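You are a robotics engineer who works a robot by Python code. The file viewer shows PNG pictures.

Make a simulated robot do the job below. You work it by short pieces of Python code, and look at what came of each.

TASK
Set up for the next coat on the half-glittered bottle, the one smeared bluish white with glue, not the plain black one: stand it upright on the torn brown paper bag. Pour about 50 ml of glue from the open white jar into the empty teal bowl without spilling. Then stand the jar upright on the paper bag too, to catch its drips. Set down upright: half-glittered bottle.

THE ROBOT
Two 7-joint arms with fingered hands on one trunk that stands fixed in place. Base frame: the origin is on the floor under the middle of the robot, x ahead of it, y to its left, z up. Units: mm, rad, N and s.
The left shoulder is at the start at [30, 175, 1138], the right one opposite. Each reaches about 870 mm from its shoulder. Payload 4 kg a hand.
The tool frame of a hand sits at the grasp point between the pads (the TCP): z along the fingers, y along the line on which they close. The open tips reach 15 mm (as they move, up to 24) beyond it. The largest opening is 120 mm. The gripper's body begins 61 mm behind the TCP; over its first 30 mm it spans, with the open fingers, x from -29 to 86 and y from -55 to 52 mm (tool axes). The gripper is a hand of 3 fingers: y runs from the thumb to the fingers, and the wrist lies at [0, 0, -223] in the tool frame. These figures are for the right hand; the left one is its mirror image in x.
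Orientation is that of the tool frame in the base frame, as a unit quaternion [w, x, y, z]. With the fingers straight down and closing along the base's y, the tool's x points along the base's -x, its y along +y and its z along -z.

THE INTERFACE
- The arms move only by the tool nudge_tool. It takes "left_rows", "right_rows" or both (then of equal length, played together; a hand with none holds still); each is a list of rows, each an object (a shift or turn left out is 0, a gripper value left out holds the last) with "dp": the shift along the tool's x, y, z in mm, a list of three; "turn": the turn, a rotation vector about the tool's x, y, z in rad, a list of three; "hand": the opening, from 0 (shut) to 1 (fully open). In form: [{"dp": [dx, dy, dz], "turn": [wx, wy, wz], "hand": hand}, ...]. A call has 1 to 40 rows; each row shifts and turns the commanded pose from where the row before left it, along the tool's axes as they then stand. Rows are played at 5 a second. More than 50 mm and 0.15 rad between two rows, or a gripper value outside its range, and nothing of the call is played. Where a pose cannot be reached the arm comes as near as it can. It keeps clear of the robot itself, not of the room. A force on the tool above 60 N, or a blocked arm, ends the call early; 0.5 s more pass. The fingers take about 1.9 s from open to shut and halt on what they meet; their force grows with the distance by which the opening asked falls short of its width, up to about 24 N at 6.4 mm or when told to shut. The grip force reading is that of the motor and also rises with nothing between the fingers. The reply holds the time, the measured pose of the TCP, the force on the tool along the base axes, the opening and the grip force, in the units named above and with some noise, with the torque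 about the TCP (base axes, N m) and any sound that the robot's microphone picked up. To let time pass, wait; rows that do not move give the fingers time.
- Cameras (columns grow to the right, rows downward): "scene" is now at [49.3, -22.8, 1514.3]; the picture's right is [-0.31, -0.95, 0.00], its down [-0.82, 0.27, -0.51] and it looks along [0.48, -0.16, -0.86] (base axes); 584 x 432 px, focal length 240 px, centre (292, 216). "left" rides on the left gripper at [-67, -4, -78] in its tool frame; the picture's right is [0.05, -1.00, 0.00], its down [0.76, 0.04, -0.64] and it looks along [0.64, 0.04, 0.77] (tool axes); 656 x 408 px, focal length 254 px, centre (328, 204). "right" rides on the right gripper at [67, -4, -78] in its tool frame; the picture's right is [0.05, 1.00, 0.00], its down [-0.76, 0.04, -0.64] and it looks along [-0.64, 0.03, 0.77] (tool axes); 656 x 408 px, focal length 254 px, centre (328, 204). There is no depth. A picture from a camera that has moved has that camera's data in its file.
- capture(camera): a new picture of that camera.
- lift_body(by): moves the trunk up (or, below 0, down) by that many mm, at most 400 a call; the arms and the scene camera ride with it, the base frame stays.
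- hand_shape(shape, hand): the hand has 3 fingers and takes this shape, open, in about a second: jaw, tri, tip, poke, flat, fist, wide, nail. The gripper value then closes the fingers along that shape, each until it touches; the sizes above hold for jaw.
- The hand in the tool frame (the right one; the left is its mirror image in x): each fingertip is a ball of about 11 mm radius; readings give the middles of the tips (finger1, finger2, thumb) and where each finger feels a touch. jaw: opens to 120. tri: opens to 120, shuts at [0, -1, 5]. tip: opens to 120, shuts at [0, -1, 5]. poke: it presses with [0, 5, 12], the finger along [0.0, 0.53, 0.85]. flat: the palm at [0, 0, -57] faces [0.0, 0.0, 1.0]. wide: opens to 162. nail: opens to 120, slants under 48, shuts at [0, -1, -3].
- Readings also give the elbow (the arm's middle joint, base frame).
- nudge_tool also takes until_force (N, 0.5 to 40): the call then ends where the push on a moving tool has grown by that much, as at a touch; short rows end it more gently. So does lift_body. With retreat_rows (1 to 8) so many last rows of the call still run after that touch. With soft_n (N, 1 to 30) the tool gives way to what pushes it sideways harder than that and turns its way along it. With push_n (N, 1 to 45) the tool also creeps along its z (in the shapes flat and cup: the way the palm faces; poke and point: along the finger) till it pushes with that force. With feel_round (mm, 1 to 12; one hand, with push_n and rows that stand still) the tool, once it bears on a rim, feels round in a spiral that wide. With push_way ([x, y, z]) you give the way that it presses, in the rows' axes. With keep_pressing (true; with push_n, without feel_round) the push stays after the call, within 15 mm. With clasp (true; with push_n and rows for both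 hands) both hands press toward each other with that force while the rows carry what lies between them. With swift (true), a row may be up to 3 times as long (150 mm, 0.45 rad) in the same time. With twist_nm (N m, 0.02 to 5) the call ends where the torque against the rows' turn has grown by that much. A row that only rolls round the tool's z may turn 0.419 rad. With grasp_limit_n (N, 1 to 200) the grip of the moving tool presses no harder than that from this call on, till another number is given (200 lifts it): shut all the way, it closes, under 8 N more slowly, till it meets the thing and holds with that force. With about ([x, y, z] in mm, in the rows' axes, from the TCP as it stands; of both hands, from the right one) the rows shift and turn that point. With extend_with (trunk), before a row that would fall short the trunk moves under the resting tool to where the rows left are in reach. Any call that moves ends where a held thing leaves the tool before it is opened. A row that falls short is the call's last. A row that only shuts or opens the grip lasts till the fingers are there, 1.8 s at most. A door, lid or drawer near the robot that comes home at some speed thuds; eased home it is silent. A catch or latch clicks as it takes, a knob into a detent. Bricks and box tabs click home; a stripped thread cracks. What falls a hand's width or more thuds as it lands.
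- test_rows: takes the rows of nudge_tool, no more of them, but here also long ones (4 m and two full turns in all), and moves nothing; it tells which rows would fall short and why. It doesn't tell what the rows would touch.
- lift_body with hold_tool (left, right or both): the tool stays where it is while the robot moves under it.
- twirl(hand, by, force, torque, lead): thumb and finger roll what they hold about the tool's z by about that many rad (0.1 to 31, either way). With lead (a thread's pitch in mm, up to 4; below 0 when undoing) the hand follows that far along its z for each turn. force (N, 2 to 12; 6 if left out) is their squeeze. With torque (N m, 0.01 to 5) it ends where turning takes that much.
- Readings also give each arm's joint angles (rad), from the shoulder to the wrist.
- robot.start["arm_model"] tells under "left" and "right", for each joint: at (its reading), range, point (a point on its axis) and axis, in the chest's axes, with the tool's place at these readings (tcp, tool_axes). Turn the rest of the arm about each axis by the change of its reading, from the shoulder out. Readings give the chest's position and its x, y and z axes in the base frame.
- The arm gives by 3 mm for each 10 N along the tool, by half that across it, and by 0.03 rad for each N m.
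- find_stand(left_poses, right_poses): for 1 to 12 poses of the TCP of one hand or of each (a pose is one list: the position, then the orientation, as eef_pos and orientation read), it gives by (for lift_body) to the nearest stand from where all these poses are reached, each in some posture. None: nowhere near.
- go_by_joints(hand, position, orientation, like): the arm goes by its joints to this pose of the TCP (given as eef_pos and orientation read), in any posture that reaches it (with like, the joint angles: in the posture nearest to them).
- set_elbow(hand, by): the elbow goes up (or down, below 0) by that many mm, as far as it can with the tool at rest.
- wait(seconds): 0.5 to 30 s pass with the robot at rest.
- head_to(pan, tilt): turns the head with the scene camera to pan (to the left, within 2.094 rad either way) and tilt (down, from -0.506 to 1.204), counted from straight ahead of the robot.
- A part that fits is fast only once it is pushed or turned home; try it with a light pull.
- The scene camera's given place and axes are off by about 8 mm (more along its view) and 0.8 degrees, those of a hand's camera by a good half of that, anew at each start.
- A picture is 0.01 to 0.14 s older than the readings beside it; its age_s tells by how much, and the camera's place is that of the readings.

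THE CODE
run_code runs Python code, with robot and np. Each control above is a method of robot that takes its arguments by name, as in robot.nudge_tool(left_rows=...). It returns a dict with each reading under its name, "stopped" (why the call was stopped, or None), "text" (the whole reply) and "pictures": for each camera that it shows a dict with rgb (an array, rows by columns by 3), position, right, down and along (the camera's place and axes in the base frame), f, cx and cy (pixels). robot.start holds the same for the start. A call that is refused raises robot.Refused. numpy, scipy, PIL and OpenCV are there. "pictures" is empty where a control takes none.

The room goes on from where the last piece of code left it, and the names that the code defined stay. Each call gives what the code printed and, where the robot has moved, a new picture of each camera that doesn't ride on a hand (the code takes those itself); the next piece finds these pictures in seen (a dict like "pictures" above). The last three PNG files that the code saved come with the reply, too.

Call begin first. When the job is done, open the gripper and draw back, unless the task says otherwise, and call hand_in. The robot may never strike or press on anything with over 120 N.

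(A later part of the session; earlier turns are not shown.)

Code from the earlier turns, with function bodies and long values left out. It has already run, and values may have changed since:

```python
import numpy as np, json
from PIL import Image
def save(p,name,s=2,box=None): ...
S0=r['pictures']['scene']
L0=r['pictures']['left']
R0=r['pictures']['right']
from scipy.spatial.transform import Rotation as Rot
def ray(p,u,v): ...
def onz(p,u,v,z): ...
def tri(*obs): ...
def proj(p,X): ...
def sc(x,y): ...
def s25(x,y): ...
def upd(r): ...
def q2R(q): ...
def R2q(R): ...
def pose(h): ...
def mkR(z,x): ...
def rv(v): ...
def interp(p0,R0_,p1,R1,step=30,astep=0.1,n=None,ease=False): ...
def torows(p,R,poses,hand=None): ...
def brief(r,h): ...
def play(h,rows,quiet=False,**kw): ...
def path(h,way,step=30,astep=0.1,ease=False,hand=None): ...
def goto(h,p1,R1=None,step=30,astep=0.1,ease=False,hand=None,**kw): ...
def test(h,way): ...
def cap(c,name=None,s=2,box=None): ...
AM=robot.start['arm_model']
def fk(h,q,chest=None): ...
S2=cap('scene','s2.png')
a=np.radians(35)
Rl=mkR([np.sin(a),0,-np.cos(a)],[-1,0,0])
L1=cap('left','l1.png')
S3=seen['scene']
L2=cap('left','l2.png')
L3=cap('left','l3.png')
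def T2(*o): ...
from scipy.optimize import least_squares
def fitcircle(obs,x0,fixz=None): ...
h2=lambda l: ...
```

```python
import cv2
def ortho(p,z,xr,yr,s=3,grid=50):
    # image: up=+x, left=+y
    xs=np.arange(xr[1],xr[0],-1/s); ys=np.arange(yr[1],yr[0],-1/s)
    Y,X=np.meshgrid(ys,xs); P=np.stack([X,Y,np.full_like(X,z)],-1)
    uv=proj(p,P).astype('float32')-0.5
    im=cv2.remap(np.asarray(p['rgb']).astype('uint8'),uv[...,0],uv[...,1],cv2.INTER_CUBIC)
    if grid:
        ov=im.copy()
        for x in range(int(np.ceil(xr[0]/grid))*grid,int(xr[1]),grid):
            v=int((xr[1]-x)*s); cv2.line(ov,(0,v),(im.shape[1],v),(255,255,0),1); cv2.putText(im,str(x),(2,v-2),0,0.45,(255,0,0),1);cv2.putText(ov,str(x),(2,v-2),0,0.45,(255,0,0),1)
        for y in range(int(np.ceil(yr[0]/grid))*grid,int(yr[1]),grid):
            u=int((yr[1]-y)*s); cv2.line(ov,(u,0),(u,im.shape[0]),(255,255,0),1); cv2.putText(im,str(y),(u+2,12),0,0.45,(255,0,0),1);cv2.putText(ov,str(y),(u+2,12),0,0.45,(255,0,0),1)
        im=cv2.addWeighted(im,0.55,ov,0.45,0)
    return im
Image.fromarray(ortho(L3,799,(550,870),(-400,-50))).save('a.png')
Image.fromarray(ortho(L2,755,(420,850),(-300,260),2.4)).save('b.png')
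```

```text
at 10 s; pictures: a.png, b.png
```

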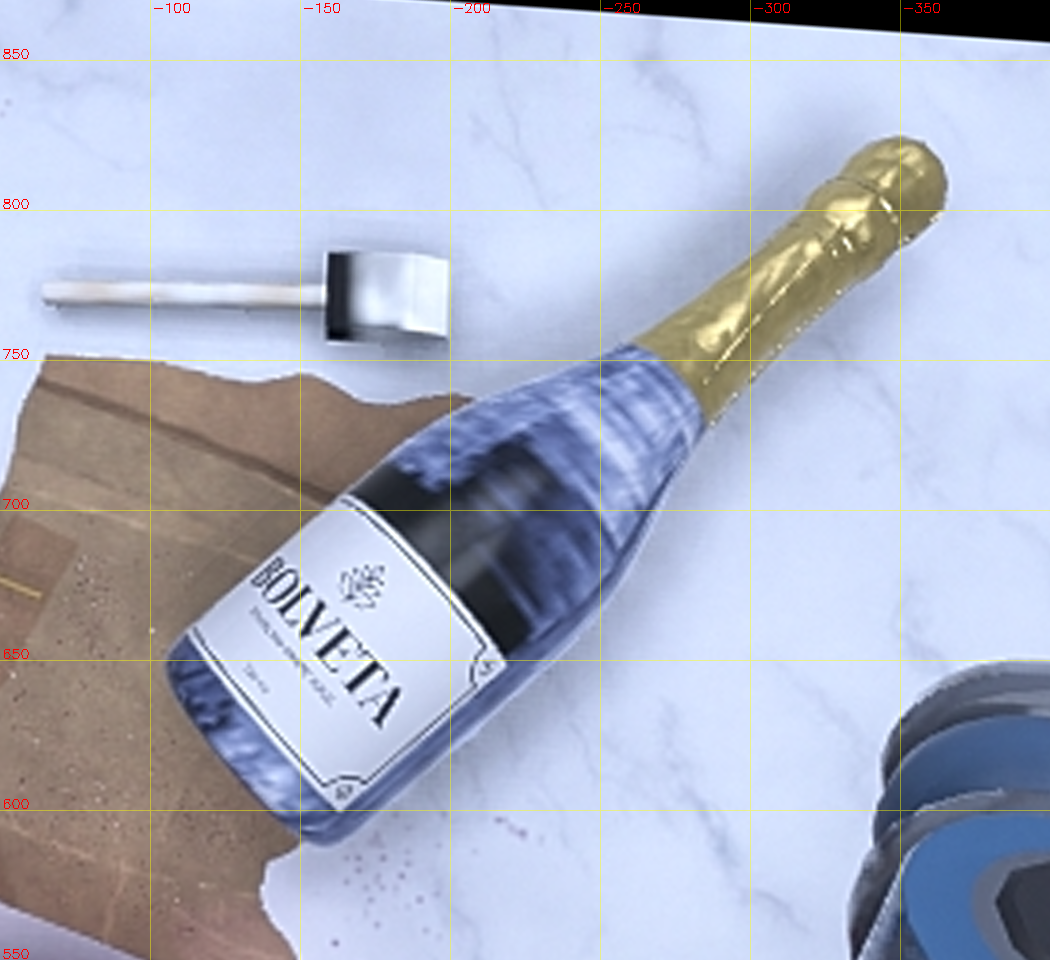

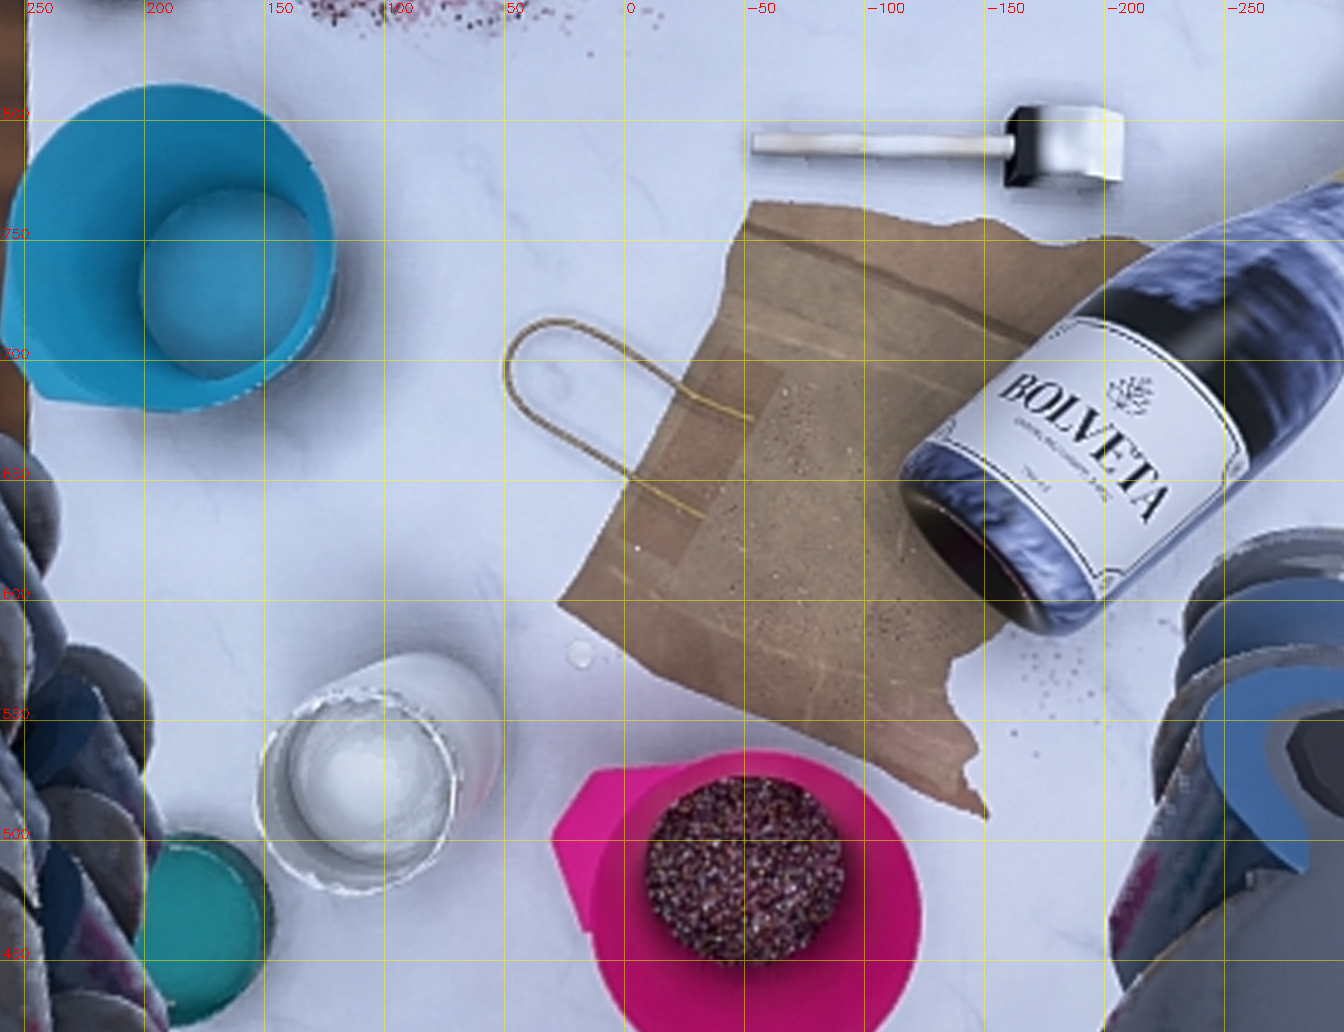

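```python
goto('left',[480,160,1120],Rl,ease=True)
B0=np.array([618,-130.5,797.]); nb=np.array([0.658,-0.753,0]); nb/=np.linalg.norm(nb); mb=np.array([-nb[1],nb[0],0]); UP=np.array([0,0,1.])
print(mb, B0@mb)
def ik(h,p,R,q0,chest=None,w=0.02):
    lo,hi=np.array(AM[h]['range']).T
    def res(q):
        pp,RR,_=fk(h,q,chest); return np.r_[(pp-p)/100,Rot.from_matrix(RR.T@R).as_rotvec()*2,w*(q-q0)*0.1]
    s=least_squares(res,np.clip(q0,lo+1e-3,hi-1e-3),bounds=(lo,hi)); return s.x,np.linalg.norm(s.fun[:6])
for s,phi in [(105,8),(105,10),(105,12),(105,15)]:
    f=np.radians(phi); Rg=mkR(-np.cos(f)*UP+np.sin(f)*mb,nb); G=B0+s*nb+3*Rg[:,2]
    W=G-223*Rg[:,2]
    print(s,phi,G,W,np.linalg.norm(W-[30,-175,1139]),np.linalg.norm(W-[30,-175,1040]))
    print(robot.find_stand(right_poses=[list(map(float,G))+R2q(Rg), list(map(float,G+[0,0,80]))+R2q(Rg)])['text'])
    print(ik('right',G,Rg,np.array([0,0.8,0,0.6,0,1.2,2.5]),[0,0,1040]))
```

```text
t=13.6 stop=None pos=[476.8, 161.7, 1117.2] q=[0.301, 0.0, 0.953, 0.0] F=[0.1, -0.5, 0.1] T=[0.01, -0.01, -0.03] open=119.9 gf=0.1 j=[-0.784, 0.136, -0.614, 2.194, -0.913, 0.408, 2.429] el=[96.8, 248.3, 1457.9] chest=1139.4
[0.75 0.66 0.  ] 379.49012315124406
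105 8 [ 687.41 -209.29  794.03] [ 664.04 -229.71 1014.86] 648.3865763844676 636.887925391865
by: None
(array([ 0.07,  1.33, -0.12,  0.51, -0.15,  1.17,  2.37]), np.float64(4.197186341060846e-06))
105 10 [ 687.48 -209.22  794.05] [ 658.32 -234.7  1013.66] 643.4798035224331 631.7036356255051
by: None
(array([ 0.07,  1.29, -0.1 ,  0.61, -0.14,  1.09,  2.36]), np.float64(1.5772818848802469e-06))
105 12 [ 687.56 -209.16  794.07] [ 652.65 -239.66 1012.19] 638.71108989305 626.6138889622001
by: None
(array([ 0.08,  1.25, -0.09,  0.69, -0.13,  1.03,  2.35]), np.float64(5.961372685405652e-07))
105 15 [ 687.68 -209.06  794.1 ] [ 644.21 -247.03 1009.5 ] 631.8365286392587 619.17536119912
by: None
(array([ 0.1 ,  1.21, -0.06,  0.78, -0.11,  0.94,  2.32]), np.float64(1.3721610453063038e-06))
at 14 s; pictures: scene
```

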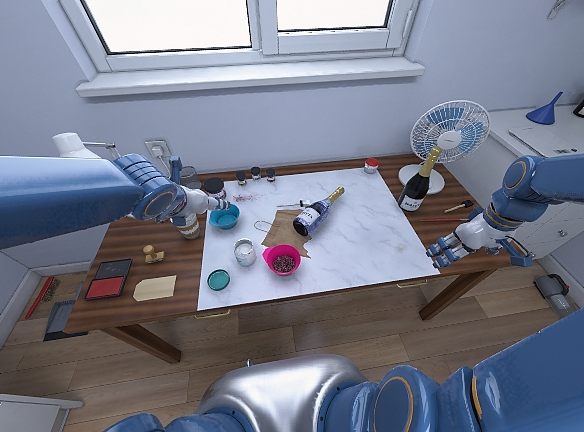

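```python
def FS(h,poses):
    return robot.find_stand(**{h+'_poses':[list(map(float,p))+R2q(R) for p,R in poses]})['text']
for s,phi,pit in [(105,10,0),(105,15,0),(105,20,0),(105,25,0),(105,30,0),(90,15,0),(105,10,10),(105,15,10),(105,10,20)]:
    f=np.radians(phi); g=np.radians(pit); z=-np.cos(f)*UP+np.sin(f)*mb; z=np.cos(g)*z+np.sin(g)*nb
    Rg=mkR(z,nb); G=B0+s*nb+3*Rg[:,2]; W=G-223*Rg[:,2]
    print(s,phi,pit,round(np.hypot(W[0]-30,W[1]+175)),FS('right',[(G,Rg)]),'| flipped',FS('right',[(G,Rg@rv([0,0,np.pi]))]))
f=np.radians(12); Rg=mkR(-np.cos(f)*UP+np.sin(f)*mb,nb); G=B0+105*nb+3*Rg[:,2]
p,R=pose('right')
def yawR(a): return rv([0,0,np.radians(a)])
way=[([450,-350,1050],yawR(-80)@R),([500,-300,1030],yawR(-160)@R),([550,-250,1000],yawR(-229)@R),(G+[-40,-20,100],Rg),(G,Rg)]
test('right',way)
```

```text
105 10 0 631 by: None | flipped by: None
105 15 0 618 by: None | flipped by: None
105 20 0 606 by: -100.0 | flipped by: -100.0
105 25 0 595 by: -100.0 | flipped by: -100.0
105 30 0 584 by: -100.0 | flipped by: -100.0
90 15 0 607 by: -100.0 | flipped by: -100.0
105 10 10 604 by: -100.0 | flipped by: -100.0
105 15 10 591 by: -100.0 | flipped by: -100.0
105 10 20 581 by: -100.0 | flipped by: -100.0
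19 every row is in reach
right fingertips at the last pose, as now bent (base frame): [[646.0, -265.0, 774.0], [627.0, -243.0, 774.0], [741.0, -163.0, 805.0]]
at 14 s; pictures: scene
```

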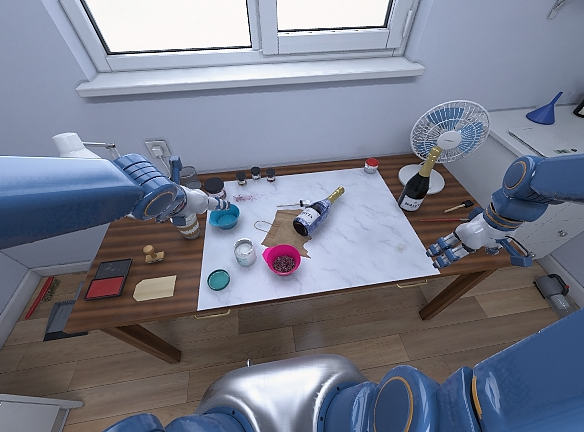

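```python
r=upd(robot.lift_body(by=-90,hold_tool='both')); brief(r,'right'); brief(r,'left')
p,R=pose('right')
Rd=mkR([0,0,-1],nb)
way=[([400,-400,1000],yawR(-80)@R),([470,-380,960],yawR(-160)@R),([520,-380,900],Rd)]
test('right',way)
play('right',path('right',way,30,0.13))
R1=cap('right','r.png')
```

```text
t=15.7 stop=None pos=[299.6, -452.5, 1051.0] q=[0.001, 0.0, 1.0, 0.001] F=[-0.1, 0.2, -1.1] T=[-0.01, -0.02, -0.01] open=119.9 gf=0.2 j=[0.543, -0.052, -0.052, 1.831, -0.316, 1.18, -2.07] el=[41.9, -300.6, 1360.6] chest=1047.7
t=15.7 stop=None pos=[477.6, 161.2, 1117.7] q=[0.301, 0.0, 0.953, 0.0] F=[-0.7, -0.8, 0.8] T=[0.0, 0.03, 0.03] open=119.9 gf=0.0 j=[-0.803, 0.016, -0.506, 2.002, -0.716, 0.714, 2.213] el=[69.0, 275.8, 1364.7] chest=1047.7
15 every row is in reach
right fingertips at the last pose, as now bent (base frame): [[478.0, -437.0, 893.0], [458.0, -415.0, 893.0], [575.0, -332.0, 895.0]]
t=22.5 stop=None pos=[520.2, -379.8, 897.5] q=[-0.001, 0.91, -0.414, 0.0] F=[0.2, -0.6, 0.9] T=[0.01, 0.01, 0.02] open=119.9 gf=0.1 j=[0.058, 0.681, -0.435, 1.395, -0.065, 0.979, 2.072] el=[265.6, -281.1, 1262.3] chest=1047.3
at 22 s; pictures: scene, r.png
```

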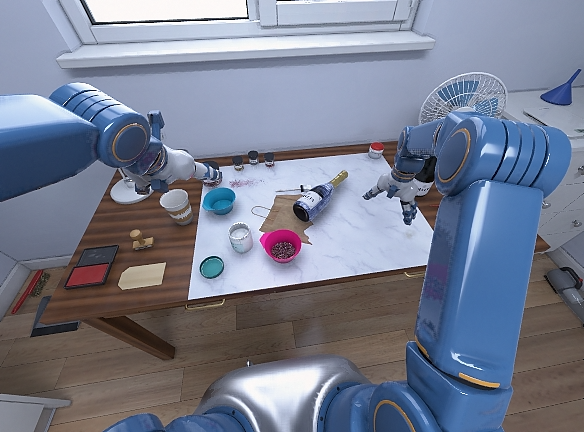

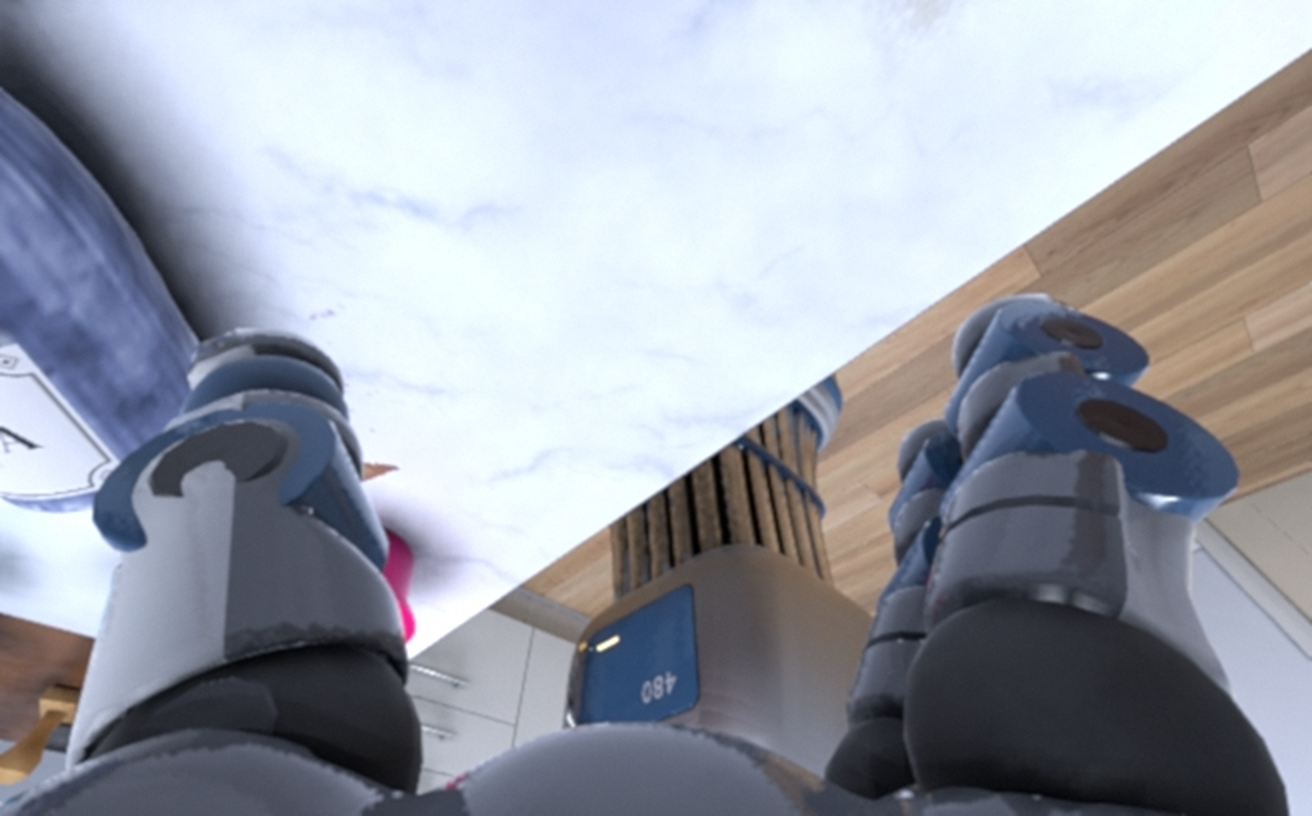

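```python
goto('right',[520,-380,790],Rd,ease=True)
r=play('right',[{'dp':[0,0,2]}]*16,until_force=3)
print(r['text'])
p,R=pose('right'); print([p+R@np.array(t) for t in r['right_fingertips']])
r=upd(robot.wait(seconds=0.6)); brief(r,'right')
goto('right',[520,-380,930],Rd,ease=True)
```

```text
t=24.0 stop=None pos=[519.0, -379.9, 789.5] q=[-0.001, 0.911, -0.411, -0.001] F=[0.1, -0.6, 0.4] T=[0.02, -0.01, -0.01] open=119.9 gf=0.1 j=[0.143, 0.859, -0.41, 1.428, -0.017, 0.757, 2.033] el=[300.0, -288.3, 1211.0] chest=1047.3
STOPPED stopped in row 15 (right hand): the force on the tool changed by as much as was asked; the commanded pose now lies on the row's line, as far along as the tool got
t=27.5 stop=stopped in row 15 (right hand): the force on the tool changed by as much as was asked; the commanded pose now lies on the row's line, as far along as the tool got pos=[521.3, -378.9, 764.5] q=[-0.001, 0.911, -0.412, -0.001] F=[-0.3, -0.5, 2.7] T=[-0.04, 0.03, -0.01] open=119.9 gf=0.0 j=[0.162, 0.913, -0.405, 1.408, -0.007, 0.723, 2.03] el=[309.4, -291.7, 1195.6] chest=1047.3
time: 27.5
left_eef_pos: [475.8, 161.0, 1118.0]
left_orientation: [0.301, 0.0, 0.953, 0.0]
left_contact_force: [-0.4, -0.1, -0.9]
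left_wrist_torque: [-0.03, 0.0, 0.02]
left_opening: 119.9
left_gripper_force: 0.0
left_shape: jaw
left_fingertips: [[-14.8, 70.9, 5.1], [14.1, 70.9, 5.0], [-0.7, -72.2, 3.0]]
left_joint angles: [-0.803, 0.017, -0.506, 2.002, -0.716, 0.714, 2.213]
left_elbow: [69.0, 275.8, 1364.7]
right_eef_pos: [521.3, -378.9, 764.5]
right_orientation: [-0.001, 0.911, -0.412, -0.001]
right_contact_force: [-0.3, -0.5, 2.7]
right_wrist_torque: [-0.04, 0.03, -0.01]
right_opening: 119.9
right_gripper_force: 0.0
right_shape: jaw
right_fingertips: [[14.5, 71.7, 4.5], [-15.3, 71.0, 5.4], [0.3, -72.0, 3.3]]
right_touch: [[15.3, 71.7, 13.6], [-15.7, 71.3, 13.4], [-0.2, -72.4, 13.3]]
right_joint angles: [0.162, 0.913, -0.405, 1.408, -0.007, 0.723, 2.03]
right_elbow: [309.4, -291.7, 1195.6]
right joints allow a turn about the tool's z of: [1.571, -5.76]
trunk travel left (down, up): [-110.0, 430.0]
chest position: [1.2, 0.9, 1047.3]
chest axes: [[1.0, 0.0, -0.0001], [0.0, 1.0, -0.0001], [0.0001, 0.0001, 1.0]]
head pan, tilt: [-0.15, 0.852]
stopped in row 15 (right hand): the force on the tool changed by as much as was asked; the commanded pose now lies on the row's line, as far along as the tool got
[array([ 477.03, -437.13,  759.89]), array([ 457.88, -414.28,  759.07]), array([ 575.56, -331.57,  761.27])]
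t=28.1 stop=None pos=[520.8, -378.8, 764.6] q=[0.0, 0.911, -0.411, 0.0] F=[0.6, -0.6, 3.0] T=[-0.05, 0.03, 0.01] open=119.9 gf=0.1 j=[0.161, 0.911, -0.405, 1.412, -0.007, 0.719, 2.028] el=[309.7, -291.4, 1197.7] chest=1047.3
t=30.4 stop=None pos=[520.1, -381.7, 930.5] q=[-0.001, 0.909, -0.416, 0.001] F=[-0.3, -0.1, -0.8] T=[0.03, 0.01, 0.02] open=118.8 gf=0.0 j=[0.012, 0.641, -0.48, 1.37, -0.047, 1.051, 2.063] el=[253.7, -276.9, 1271.2] chest=1047.3
at 30 s; pictures: scene
```

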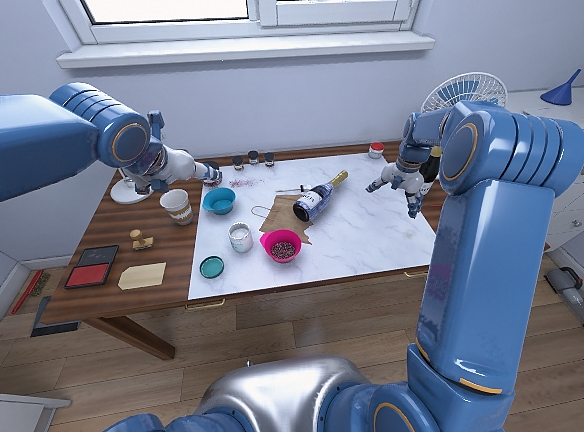

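```python
ZT=751.
B0=np.array([618,-130.5,794.5])
Rw=mkR([0.62,-0.66,-0.42],[0,0,-1])
test('left',[([500,60,980],Rw)])
goto('left',[500,60,980],Rw,ease=True)
f=np.radians(11); Rg=mkR(-np.cos(f)*UP+np.sin(f)*mb,nb); G=B0+108*nb+3*Rg[:,2]
print(G)
test('right',[(G-110*Rg[:,2],Rg),(G,Rg)])
goto('right',G-110*Rg[:,2],Rg,ease=True,hand=1.0)
robot.wait(seconds=0.5)
R2=cap('right','r.png'); L4=cap('left','l.png')
```

```text
4 every row is in reach
left fingertips at the last pose, as now bent (base frame): [[560.0, 101.0, 992.0], [551.0, 110.0, 965.0], [450.0, 9.0, 979.0]]
t=34.1 stop=None pos=[502.1, 59.7, 979.9] q=[0.496, 0.334, 0.773, -0.212] F=[0.3, -0.1, 0.0] T=[0.0, -0.01, 0.0] open=119.9 gf=0.1 j=[0.906, 0.649, 1.011, 2.276, -0.457, -0.215, 0.892] el=[186.7, 404.1, 1235.3] chest=1047.3
[ 689.5  -211.45  791.56]
5 every row is in reach
right fingertips at the last pose, as now bent (base frame): [[647.0, -266.0, 772.0], [627.0, -244.0, 772.0], [741.0, -163.0, 800.0]]
t=37.1 stop=None pos=[672.7, -223.9, 898.1] q=[-0.084, 0.907, -0.411, 0.038] F=[0.3, -0.2, -0.7] T=[-0.02, 0.0, 0.01] open=118.7 gf=0.0 j=[-0.051, 1.072, -0.358, 0.775, 0.113, 1.157, 2.26] el=[338.6, -214.8, 1166.6] chest=1047.3
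at 38 s; pictures: scene, r.png, l.png
```

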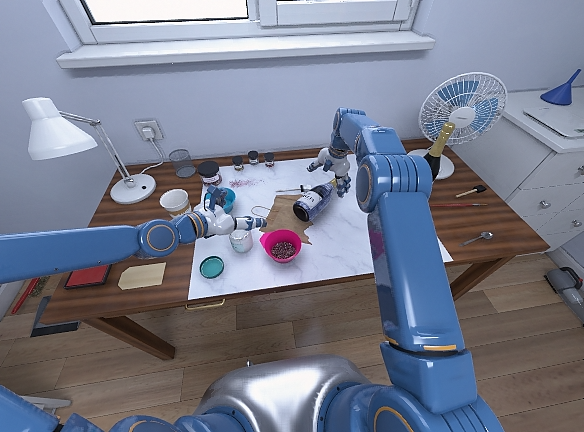

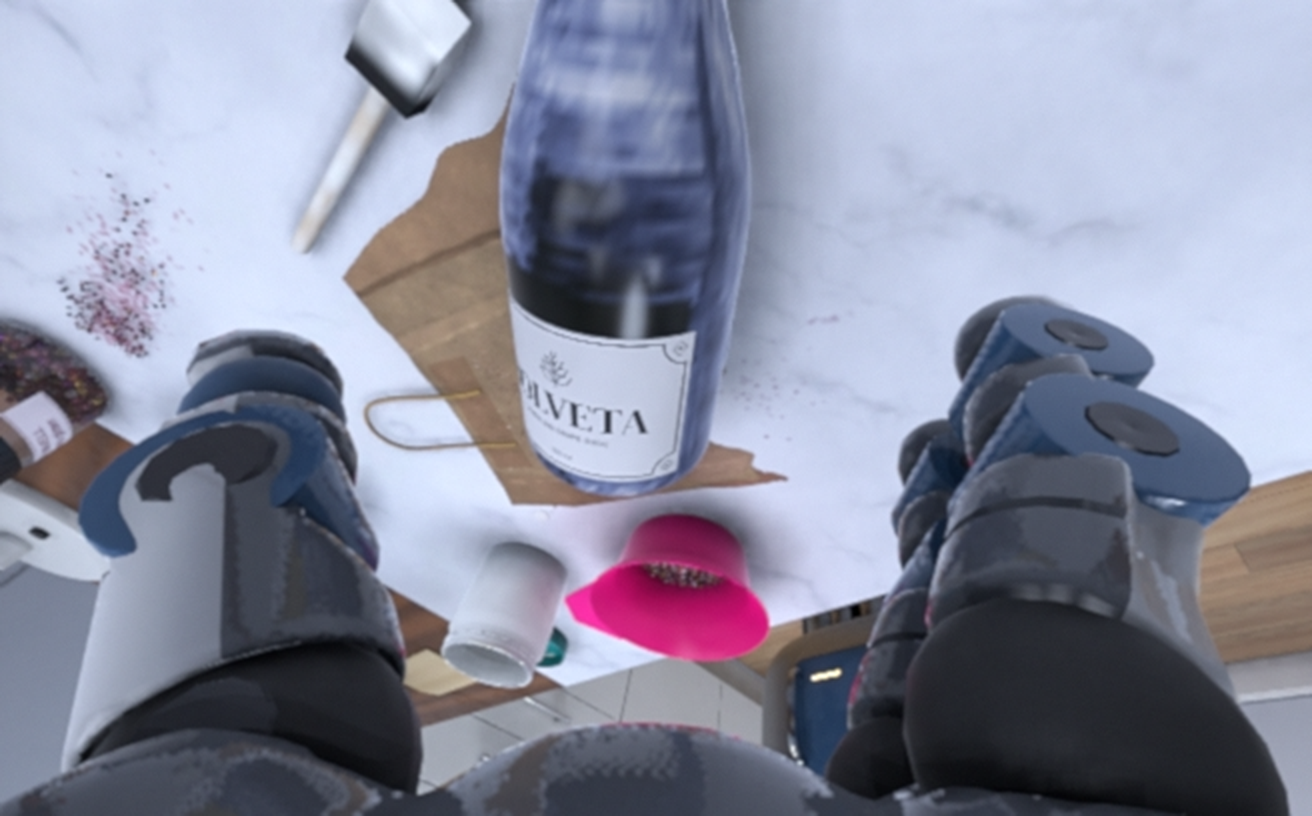

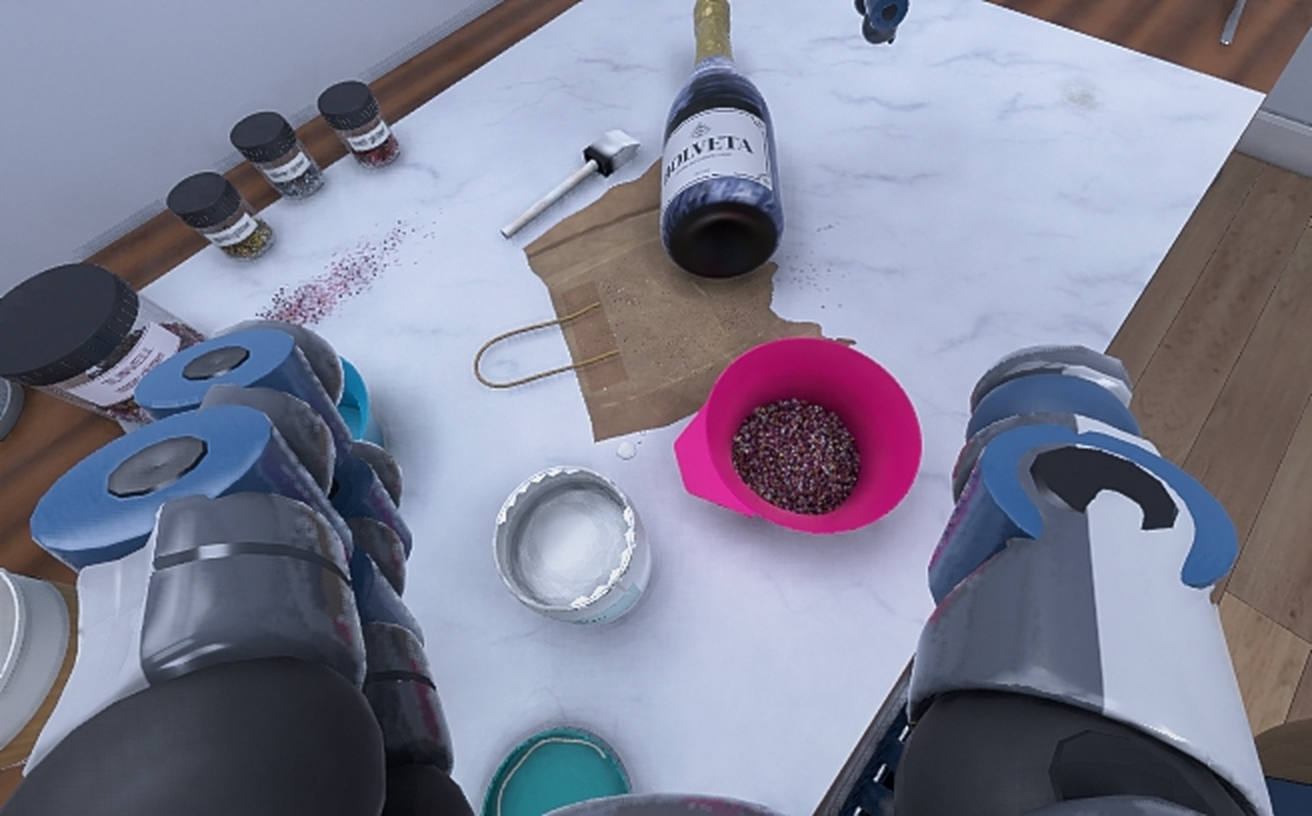

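```python
def linedist(o,d,c,a):
    n=np.cross(d,a); n/=np.linalg.norm(n); return (o-c)@n
sil={'R2':(R2,h2([(510,290),(520,390),(526,430),(739,290),(719,390),(711,430)])),'L4':(L4,h2([(661,200),(661,170),(784,210),(781,170)])),'L3':(L3,h2([(620,340),(680,282),(715,432),(790,364)])),'L2':(L2,h2([(840,285),(895,232),(945,380),(1010,317)]))}
for k,(p,pts) in sil.items():
    print(k,[round(linedist(*ray(p,u,v),B0,nb),1) for u,v in pts])
```

```text
R2 [np.float64(-54.3), np.float64(-55.9), np.float64(-55.9), np.float64(33.4), np.float64(32.3), np.float64(31.8)]
L4 [np.float64(-47.2), np.float64(-47.5), np.float64(40.8), np.float64(42.2)]
L3 [np.float64(-44.4), np.float64(-44.1), np.float64(42.9), np.float64(43.9)]
L2 [np.float64(-45.3), np.float64(-45.8), np.float64(44.0), np.float64(42.2)]
at 38 s; pictures: none, as the robot has not moved
```

```python
imgs={'L0':L0,'L1':L1,'L2':L2,'L3':L3,'L4':L4,'R0':R0,'R1':R1,'R2':R2,'S0':S0,'S2':S2,'S3':S3}
def handmask(k,p):
    m=np.full(np.asarray(p['rgb']).shape[:2],255,'uint8')
    if k[0] in 'LR':
        polys=[[(0,408),(0,240),(60,185),(110,140),(175,140),(215,215),(245,350),(410,350),(440,215),(470,140),(545,140),(600,185),(656,240),(656,408)]]
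        cv2.fillPoly(m,[np.array(polys[0])],0)
    return m
XR=(370,1000);YR=(-650,560);SS=1.2
sift=cv2.SIFT_create(contrastThreshold=0.008)
def feats(k,p):
    o=ortho(p,ZT,XR,YR,SS,0); q=dict(p); q['rgb']=np.repeat(handmask(k,p)[...,None],3,2); m=ortho(q,ZT,XR,YR,SS,0)[...,0]
    m=cv2.erode((m>250).astype('uint8')*255,np.ones((15,15)))
    g=cv2.createCLAHE(3,(8,8)).apply(cv2.cvtColor(o,cv2.COLOR_RGB2GRAY))
    kp,de=sift.detectAndCompute(g,m)
    P=np.array([[XR[1]-a.pt[1]/SS,YR[1]-a.pt[0]/SS,ZT] for a in kp]); return P,de
F={k:feats(k,p) for k,p in imgs.items()}
def match(a,b):
    Pa,da=F[a];Pb,db=F[b]
    D=np.linalg.norm(da[:,None]-db[None],axis=2) if len(da)*len(db)<1e5 else np.sqrt(np.maximum((da**2).sum(1)[:,None]+(db**2).sum(1)[None]-2*da@db.T,0))
    G_=np.linalg.norm(Pa[:,None,:2]-Pb[None,:,:2],axis=2); D[G_>28]=1e4
    j=D.argmin(1); ok=(D[np.arange(len(j)),j]<230)&(D.argmin(0)[j]==np.arange(len(j)))
    A=Pa[ok];B=Pb[j[ok]]
    if len(A)<8: return None
    M,inl=cv2.estimateAffine2D(A[:,:2],B[:,:2],ransacReprojThreshold=1.8)
    inl=inl.ravel()>0
    if inl.sum()<8: return None
    return A[inl],B[inl]
MT={}
ks=list(imgs)
for i,a in enumerate(ks):
    for b in ks[i+1:]:
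        m=match(a,b)
        if m is not None: MT[a,b]=m; print(a,b,len(m[0]),(m[1]-m[0]).mean(0)[:2],m[0].mean(0)[:2])
```

```text
Traceback (most recent call last):
  File "code15", line 33, in <module>
    m=match(a,b)
  File "code15", line 25, in match
    M,inl=cv2.estimateAffine2D(A[:,:2],B[:,:2],ransacReprojThreshold=1.8)
          ~~~~~~~~~~~~~~~~~~~~^^^^^^^^^^^^^^^^^^^^^^^^^^^^^^^^^^^^^^^^^^^
cv2.error: OpenCV(4.12.0) /io/opencv/modules/calib3d/src/ptsetreg.cpp:1022: error: (-215:Assertion failed) count >= 0 && to.checkVector(2) == count in function 'estimateAffine2D'
at 38 s; pictures: none, as the robot has not moved
```

```python
def match(a,b):
    Pa,da=F[a];Pb,db=F[b]
    D=np.sqrt(np.maximum((da**2).sum(1)[:,None]+(db**2).sum(1)[None]-2*da@db.T,0))
    G_=np.linalg.norm(Pa[:,None,:2]-Pb[None,:,:2],axis=2); D[G_>28]=1e4
    j=D.argmin(1); ok=(D[np.arange(len(j)),j]<230)&(D.argmin(0)[j]==np.arange(len(j)))
    A=Pa[ok];B=Pb[j[ok]]
    if len(A)<8: return None
    M,inl=cv2.estimateAffine2D(np.ascontiguousarray(A[:,:2],'float32'),np.ascontiguousarray(B[:,:2],'float32'),ransacReprojThreshold=1.8)
    if M is None: return None
    inl=inl.ravel()>0
    if inl.sum()<8: return None
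    return A[inl],B[inl]
MT={}
for i,a in enumerate(ks):
    for b in ks[i+1:]:
        m=match(a,b)
        if m is not None: MT[a,b]=m; print(a,b,len(m[0]),(m[1]-m[0]).mean(0)[:2],m[0].mean(0)[:2])
def corr(p,x):
    C=np.stack([p['right'],p['down'],p['along']],1); C2=C@rv(x[3:6]/1000)
    q=dict(p); q['position']=np.array(p['position'])+C@x[:3]; q['right'],q['down'],q['along']=C2.T; return q
def onzv(p,uv,z):
    d=np.array(p['along'])[None]+np.outer((uv[:,0]-p['cx'])/p['f'],p['right'])+np.outer((uv[:,1]-p['cy'])/p['f'],p['down'])
    o=np.array(p['position']); return o+d*((z-o[2])/d[:,2])[:,None]
UV={k:(proj(imgs[k[0]],A),proj(imgs[k[1]],B)) for k,(A,B) in MT.items()}
def unpack(x):
    cal={'L':x[0:6],'R':x[6:12],'S':x[12:18]}
    return cal,{k:corr(corr(p,cal[k[0]]),x[18+6*i:24+6*i]) for i,(k,p) in enumerate(imgs.items())}
def res(x):
    cal,P=unpack(x); out=[]
    for (a,b),(ua,ub) in UV.items():
        w=min(1,np.sqrt(25/len(ua)))*(0.5 if 'S' in a+b else 1)
        out.append(w*(onzv(P[a],ua,ZT)-onzv(P[b],ub,ZT))[:,:2].ravel())
    sg=np.r_[[3,3,3,5,5,5]*2,[6,6,6,9,9,9],[0.7,0.7,0.7,1.5,1.5,1.5]*len(imgs)]
    out.append(x/sg); return np.concatenate(out)
s=least_squares(res,np.zeros(18+6*len(imgs)),loss='soft_l1')
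CAL,PC=unpack(s.x); print(CAL, np.sqrt((s.fun**2).mean()))
print(np.sqrt(np.diag(np.linalg.inv(s.jac.T@s.jac)))[:18])
for k,(p,pts) in sil.items():
    print(k,[round(float(linedist(*ray(PC[k],u,v),B0,nb)),1) for u,v in pts])
```

```text
L0 L1 25 [-7.25 -3.93] [411.89 161.48]
L0 L2 11 [-7.38 -1.76] [398.91  36.56]
L0 L4 9 [-8.98  5.03] [ 418.49 -205.89]
L0 R0 15 [0.32 1.1 ] [ 405.95 -209.49]
L0 R1 10 [ 2.54 11.61] [ 404.24 -248.9 ]
L0 S0 27 [ 6.4 -3.8] [423.53 147.44]
L0 S2 23 [ 7.28 -4.38] [421.93 204.95]
L0 S3 16 [ 7.39 -4.26] [426.16 144.97]
L1 L2 280 [-0.69  3.87] [708.44   7.4 ]
L1 L3 180 [-2.01  4.81] [712.42 -20.82]
L1 L4 150 [-3.13  9.98] [668.7 -32.3]
L1 R1 13 [ 9.37 19.31] [ 592.55 -313.73]
L1 R2 29 [ 8.2  18.45] [ 671.03 -171.22]
L1 S0 15 [12.03  3.73] [666.1  157.69]
L1 S2 14 [12.34  0.76] [606.25  50.12]
L1 S3 19 [14.02  1.69] [604.9  121.77]
L2 L3 476 [-1.2  -0.09] [747.13 -17.42]
L2 L4 174 [-3.53  7.01] [663.08 -94.24]
L2 R0 10 [3.66 3.97] [ 659.99 -342.  ]
L2 R2 32 [10.36 11.78] [768.36 -67.91]
L2 S0 17 [11.08  2.11] [ 654.61 -175.71]
L2 S2 14 [12.52  0.12] [ 602.95 -150.1 ]
L2 S3 12 [13.61  0.3 ] [ 681.54 -146.3 ]

Python died in this piece (out of memory, or a crash in a library). The names are as they were before it; the robot is as its last call left it.
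at 38 s; pictures: none, as the robot has not moved
```

```python
from scipy.spatial import cKDTree
print({k:len(v[0]) for k,v in F.items()})
def match(a,b):
    Pa,da=F[a];Pb,db=F[b]
    nn=cKDTree(Pb[:,:2]).query_ball_point(Pa[:,:2],28)
    A=[];B=[]
    for i,l in enumerate(nn):
        if not l: continue
        d=np.linalg.norm(db[l]-da[i],axis=1); j=d.argmin()
        if d[j]<230: A.append(Pa[i]);B.append(Pb[l[j]])
    if len(A)<8: return None
    A=np.array(A);B=np.array(B); H=np.c_[A[:,:2],np.ones(len(A))]; rng=np.random.default_rng(0); best=np.zeros(len(A),bool)
    for _ in range(400):
        i=rng.choice(len(A),3,replace=False)
        if abs(np.linalg.det(H[i]))<500: continue
        M=np.linalg.solve(H[i],B[i,:2])
        if np.abs(M[:2]-np.eye(2)).max()>0.05: continue
        inl=np.linalg.norm(H@M-B[:,:2],axis=1)<1.8
        if inl.sum()>best.sum(): best=inl
    if best.sum()<9: return None
    i=np.where(best)[0]
    if len(i)>60: i=rng.choice(i,60,replace=False)
    return A[i],B[i]
MT={}
for i,a in enumerate(ks):
    for b in ks[i+1:]:
        m=match(a,b)
        if m is not None: MT[a,b]=m
print({k:len(v[0]) for k,v in MT.items()})
```

```text
{'L0': 1448, 'L1': 5644, 'L2': 7282, 'L3': 8135, 'L4': 8908, 'R0': 3433, 'R1': 1359, 'R2': 2283, 'S0': 7719, 'S2': 7179, 'S3': 7294}
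{('L0', 'L1'): 33, ('L0', 'L2'): 11, ('L0', 'L4'): 10, ('L0', 'R0'): 16, ('L0', 'R1'): 11, ('L0', 'S0'): 29, ('L1', 'L2'): 60, ('L1', 'L3'): 60, ('L1', 'L4'): 60, ('L1', 'R1'): 14, ('L1', 'R2'): 20, ('L1', 'S0'): 14, ('L1', 'S2'): 11, ('L1', 'S3'): 15, ('L2', 'L3'): 60, ('L2', 'L4'): 60, ('L2', 'R0'): 10, ('L2', 'R2'): 44, ('L2', 'S0'): 12, ('L2', 'S2'): 17, ('L2', 'S3'): 11, ('L3', 'L4'): 60, ('L3', 'R0'): 17, ('L3', 'R1'): 18, ('L3', 'R2'): 53, ('L3', 'S0'): 16, ('L3', 'S2'): 18, ('L3', 'S3'): 14, ('L4', 'R0'): 36, ('L4', 'R1'): 27, ('L4', 'R2'): 44, ('L4', 'S0'): 31, ('L4', 'S2'): 30, ('L4', 'S3'): 31, ('R0', 'R1'): 27, ('R0', 'S0'): 60, ('R0', 'S2'): 58, ('R0', 'S3'): 60, ('R1', 'R2'): 15, ('R1', 'S0'): 18, ('R1', 'S2'): 10, ('R1', 'S3'): 14, ('S0', 'S2'): 60, ('S0', 'S3'): 60, ('S2', 'S3'): 60}
at 38 s; pictures: none, as the robot has not moved
```

```python
def corr(p,x):
    C=np.stack([p['right'],p['down'],p['along']],1); C2=C@rv(x[3:6]/1000)
    q=dict(p); q['position']=np.array(p['position'])+C@x[:3]; q['right'],q['down'],q['along']=C2.T; return q
def onzv(p,uv,z):
    d=np.array(p['along'])[None]+np.outer((uv[:,0]-p['cx'])/p['f'],p['right'])+np.outer((uv[:,1]-p['cy'])/p['f'],p['down'])
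    o=np.array(p['position']); return o+d*((z-o[2])/d[:,2])[:,None]
UV={k:(proj(imgs[k[0]],A),proj(imgs[k[1]],B)) for k,(A,B) in MT.items()}
def unpack(x):
    cal={'L':x[0:6],'R':x[6:12],'S':x[12:18]}
    return cal,{k:corr(corr(p,cal[k[0]]),x[18+6*i:24+6*i]) for i,(k,p) in enumerate(imgs.items())}
def res(x):
    cal,P=unpack(x); out=[]
    for (a,b),(ua,ub) in UV.items():
        w=min(1,np.sqrt(25/len(ua)))*(0.5 if 'S' in a+b else 1)
        out.append(w*(onzv(P[a],ua,ZT)-onzv(P[b],ub,ZT))[:,:2].ravel())
    sg=np.r_[[3,3,3,5,5,5]*2,[6,6,6,9,9,9],[0.7,0.7,0.7,1.5,1.5,1.5]*len(imgs)]
    out.append(x/sg); return np.concatenate(out)
s=least_squares(res,np.zeros(18+6*len(imgs)),loss='soft_l1',max_nfev=25)
CAL,PC=unpack(s.x); print(CAL, np.sqrt((s.fun**2).mean()))
print(np.sqrt(np.diag(np.linalg.inv(s.jac.T@s.jac)))[:18])
for k,(p,pts) in sil.items():
    print(k,[round(float(linedist(*ray(PC[k],u,v),B0,nb)),1) for u,v in pts])
```

```text
{'L': array([-0.52, -4.49,  5.77,  6.9 , -8.14,  7.86]), 'R': array([ 3.4 , -0.95,  3.51, -0.63,  4.78,  3.56]), 'S': array([-2.53, -1.85,  2.06, -7.52,  0.16,  5.63])} 1.011717283240297
[0.9  0.69 0.83 1.31 1.11 1.69 0.9  0.7  0.9  1.4  2.1  1.57 1.71 1.49 1.74 1.75 1.94 1.57]
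R2 [-47.6, -49.3, -49.2, 38.3, 37.3, 36.7]
L4 [-50.3, -50.5, 37.4, 38.9]
L3 [-50.3, -49.6, 35.4, 36.9]
L2 [-50.9, -51.0, 37.1, 35.7]
at 38 s; pictures: none, as the robot has not moved
```

```python
def cap(c,name=None,s=2,box=None):
    r=upd(robot.capture(camera=c)); p=corr(r['pictures'][c],CAL[c[0].upper()])
    if name: save(p,name,s,box)
    return p
L0,L1,L2,L3,L4,R0,R1,R2,S0,S2,S3=[PC[k] for k in ks]
print('bagA',T2((L1,784,373),(L2,616,408),(L3,442,441),(L4,594,442),(R2,513,504)))
print('bagB',T2((L1,899,126),(L2,716,170),(L3,530,211),(L4,524,249),(R2,344,278)))
print('bagC',T2((L2,860,516),(L3,680,549),(R2,788,479)))
print('spout',T2((L1,809,494),(L2,620,535),(L3,419,568),(L4,673,445),(R2,564,598)))
print('tip',T2((L2,1237,16),(L3,999,68)))
print('teal rim',fitcircle([(L1,h2([(583,67),(677,165),(487,160),(580,267),(650,96),(515,95),(650,235)])),(L2,h2([(385,121),(480,215),(298,215),(385,311),(325,148),(452,150),(452,283)])),(L3,h2([(185,166),(100,255),(277,255),(127,192),(248,195)]))],[730,160,810,55]))
print('teal floor',fitcircle([(L1,h2([(594,137),(538,193),(650,193),(594,249)])),(L2,h2([(428,181),(372,237),(428,292)])),(L3,h2([(200,270),(215,232),(220,310)]))],[730,160,760,35]))
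print('jar rim',fitcircle([(L1,h2([(718,417),(661,473),(776,473),(718,530)])),(L2,h2([(514,457),(458,512),(569,512),(514,568)])),(L4,h2([(565,466),(493,540),(637,540),(565,613)]))],[545,80,840,35]))
print('pink rim',fitcircle([(L2,h2([(735,484),(824,571),(735,658),(643,571)])),(L3,h2([(532,522),(619,606),(532,691),(443,606)])),(L4,h2([(815,337),(922,440),(820,534)]))],[500,-50,810,55]))
Image.fromarray(ortho(L3,795,(550,870),(-400,-50))).save('a.png')
save(L4,'b.png',8,(230,215,340,325))
```

```text
bagA (array([605.55,  30.73, 749.68]), [0.6, 0.3, 0.8, 0.5, 0.3])
bagB (array([770.89, -51.84, 753.22]), [0.4, 0.3, 0.6, 0.8, 0.3])
bagC (array([ 514.98, -146.95,  750.22]), [0.2, 0.2, 0.3])
spout (array([535.61,  23.21, 806.69]), [8.7, 8.8, 6.0, 14.4, 13.9])
tip (array([ 816.23, -348.25,  806.61]), [0.2, 0.2])
teal rim (array([738.66, 162.36, 801.87,  59.17]), np.float64(1.445320776465742))
teal floor (array([739.77, 162.72, 751.86,  39.7 ]), np.float64(1.6383740172113832))
jar rim (array([550.16,  87.4 , 828.92,  34.14]), np.float64(0.8296645840268511))
pink rim (array([497.52, -45.9 , 803.04,  59.12]), np.float64(0.8383289524015467))
at 38 s; pictures: a.png, b.png
```

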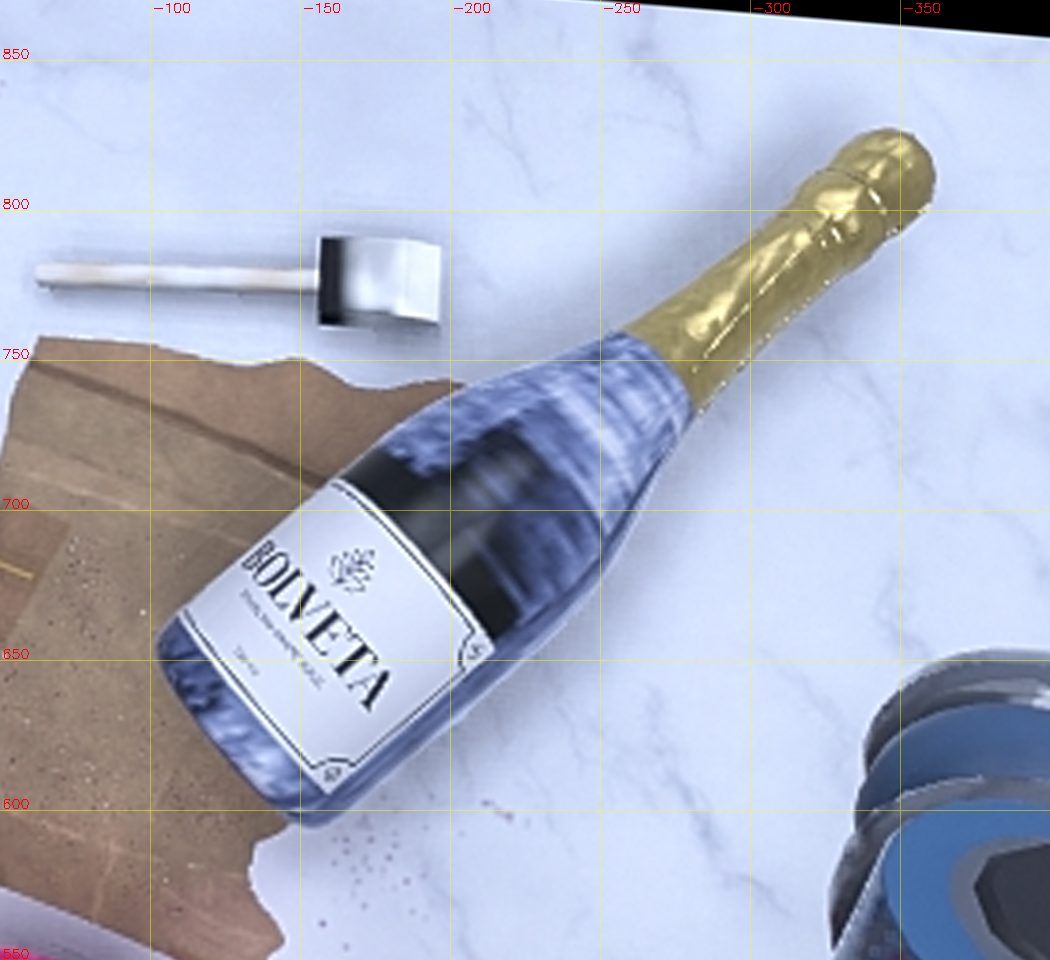

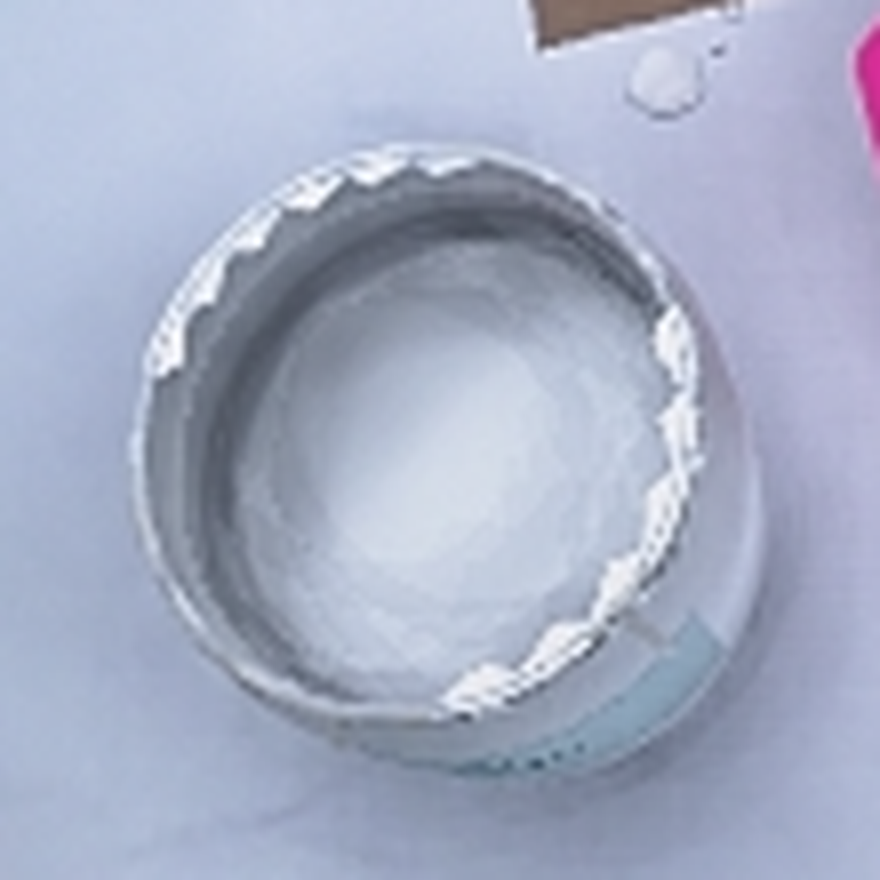

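```python
B0=np.array([623,-126,794.5])
f=np.radians(12); Rg=mkR(-np.cos(f)*UP+np.sin(f)*mb,nb); G=B0+106*nb+7*Rg[:,2]
print(G)
test('right',[(G-100*Rg[:,2],Rg),(G,Rg)])
goto('right',G-80*Rg[:,2],Rg,ease=True,hand=1.0)
goto('right',G,Rg,step=6,until_force=6)
r=upd(robot.wait(seconds=2)); brief(r,'right'); F0=np.array(r['right_contact_force']); T0=np.array(r['right_wrist_torque'])
print(r.get('right_touch'))
R3=cap('right','r.png'); L5=cap('left','l.png',4,(230,0,480,170))
```

```text
[ 693.84 -204.86  787.65]
3 every row is in reach
right fingertips at the last pose, as now bent (base frame): [[653.0, -260.0, 768.0], [633.0, -237.0, 768.0], [747.0, -158.0, 800.0]]
t=38.5 stop=None pos=[680.5, -215.8, 864.6] q=[-0.096, 0.906, -0.41, 0.044] F=[0.4, 0.0, 0.3] T=[0.02, -0.01, 0.01] open=118.7 gf=0.1 j=[-0.03, 1.134, -0.34, 0.756, 0.133, 1.096, 2.251] el=[345.9, -214.0, 1152.1] chest=1047.3
t=42.0 stop=None pos=[694.4, -204.0, 788.2] q=[-0.098, 0.904, -0.414, 0.042] F=[0.2, -0.1, -0.8] T=[0.0, 0.03, -0.02] open=118.6 gf=0.1 j=[0.021, 1.332, -0.332, 0.588, 0.148, 1.059, 2.267] el=[363.4, -206.0, 1082.4] chest=1047.3
t=44.0 stop=None pos=[694.5, -204.0, 788.2] q=[-0.097, 0.904, -0.413, 0.043] F=[-1.1, -0.7, 0.2] T=[-0.01, 0.03, -0.01] open=118.6 gf=0.0 j=[0.021, 1.332, -0.332, 0.588, 0.148, 1.059, 2.265] el=[363.4, -206.0, 1082.4] chest=1047.3
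None
at 44 s; pictures: scene, r.png, l.png
```

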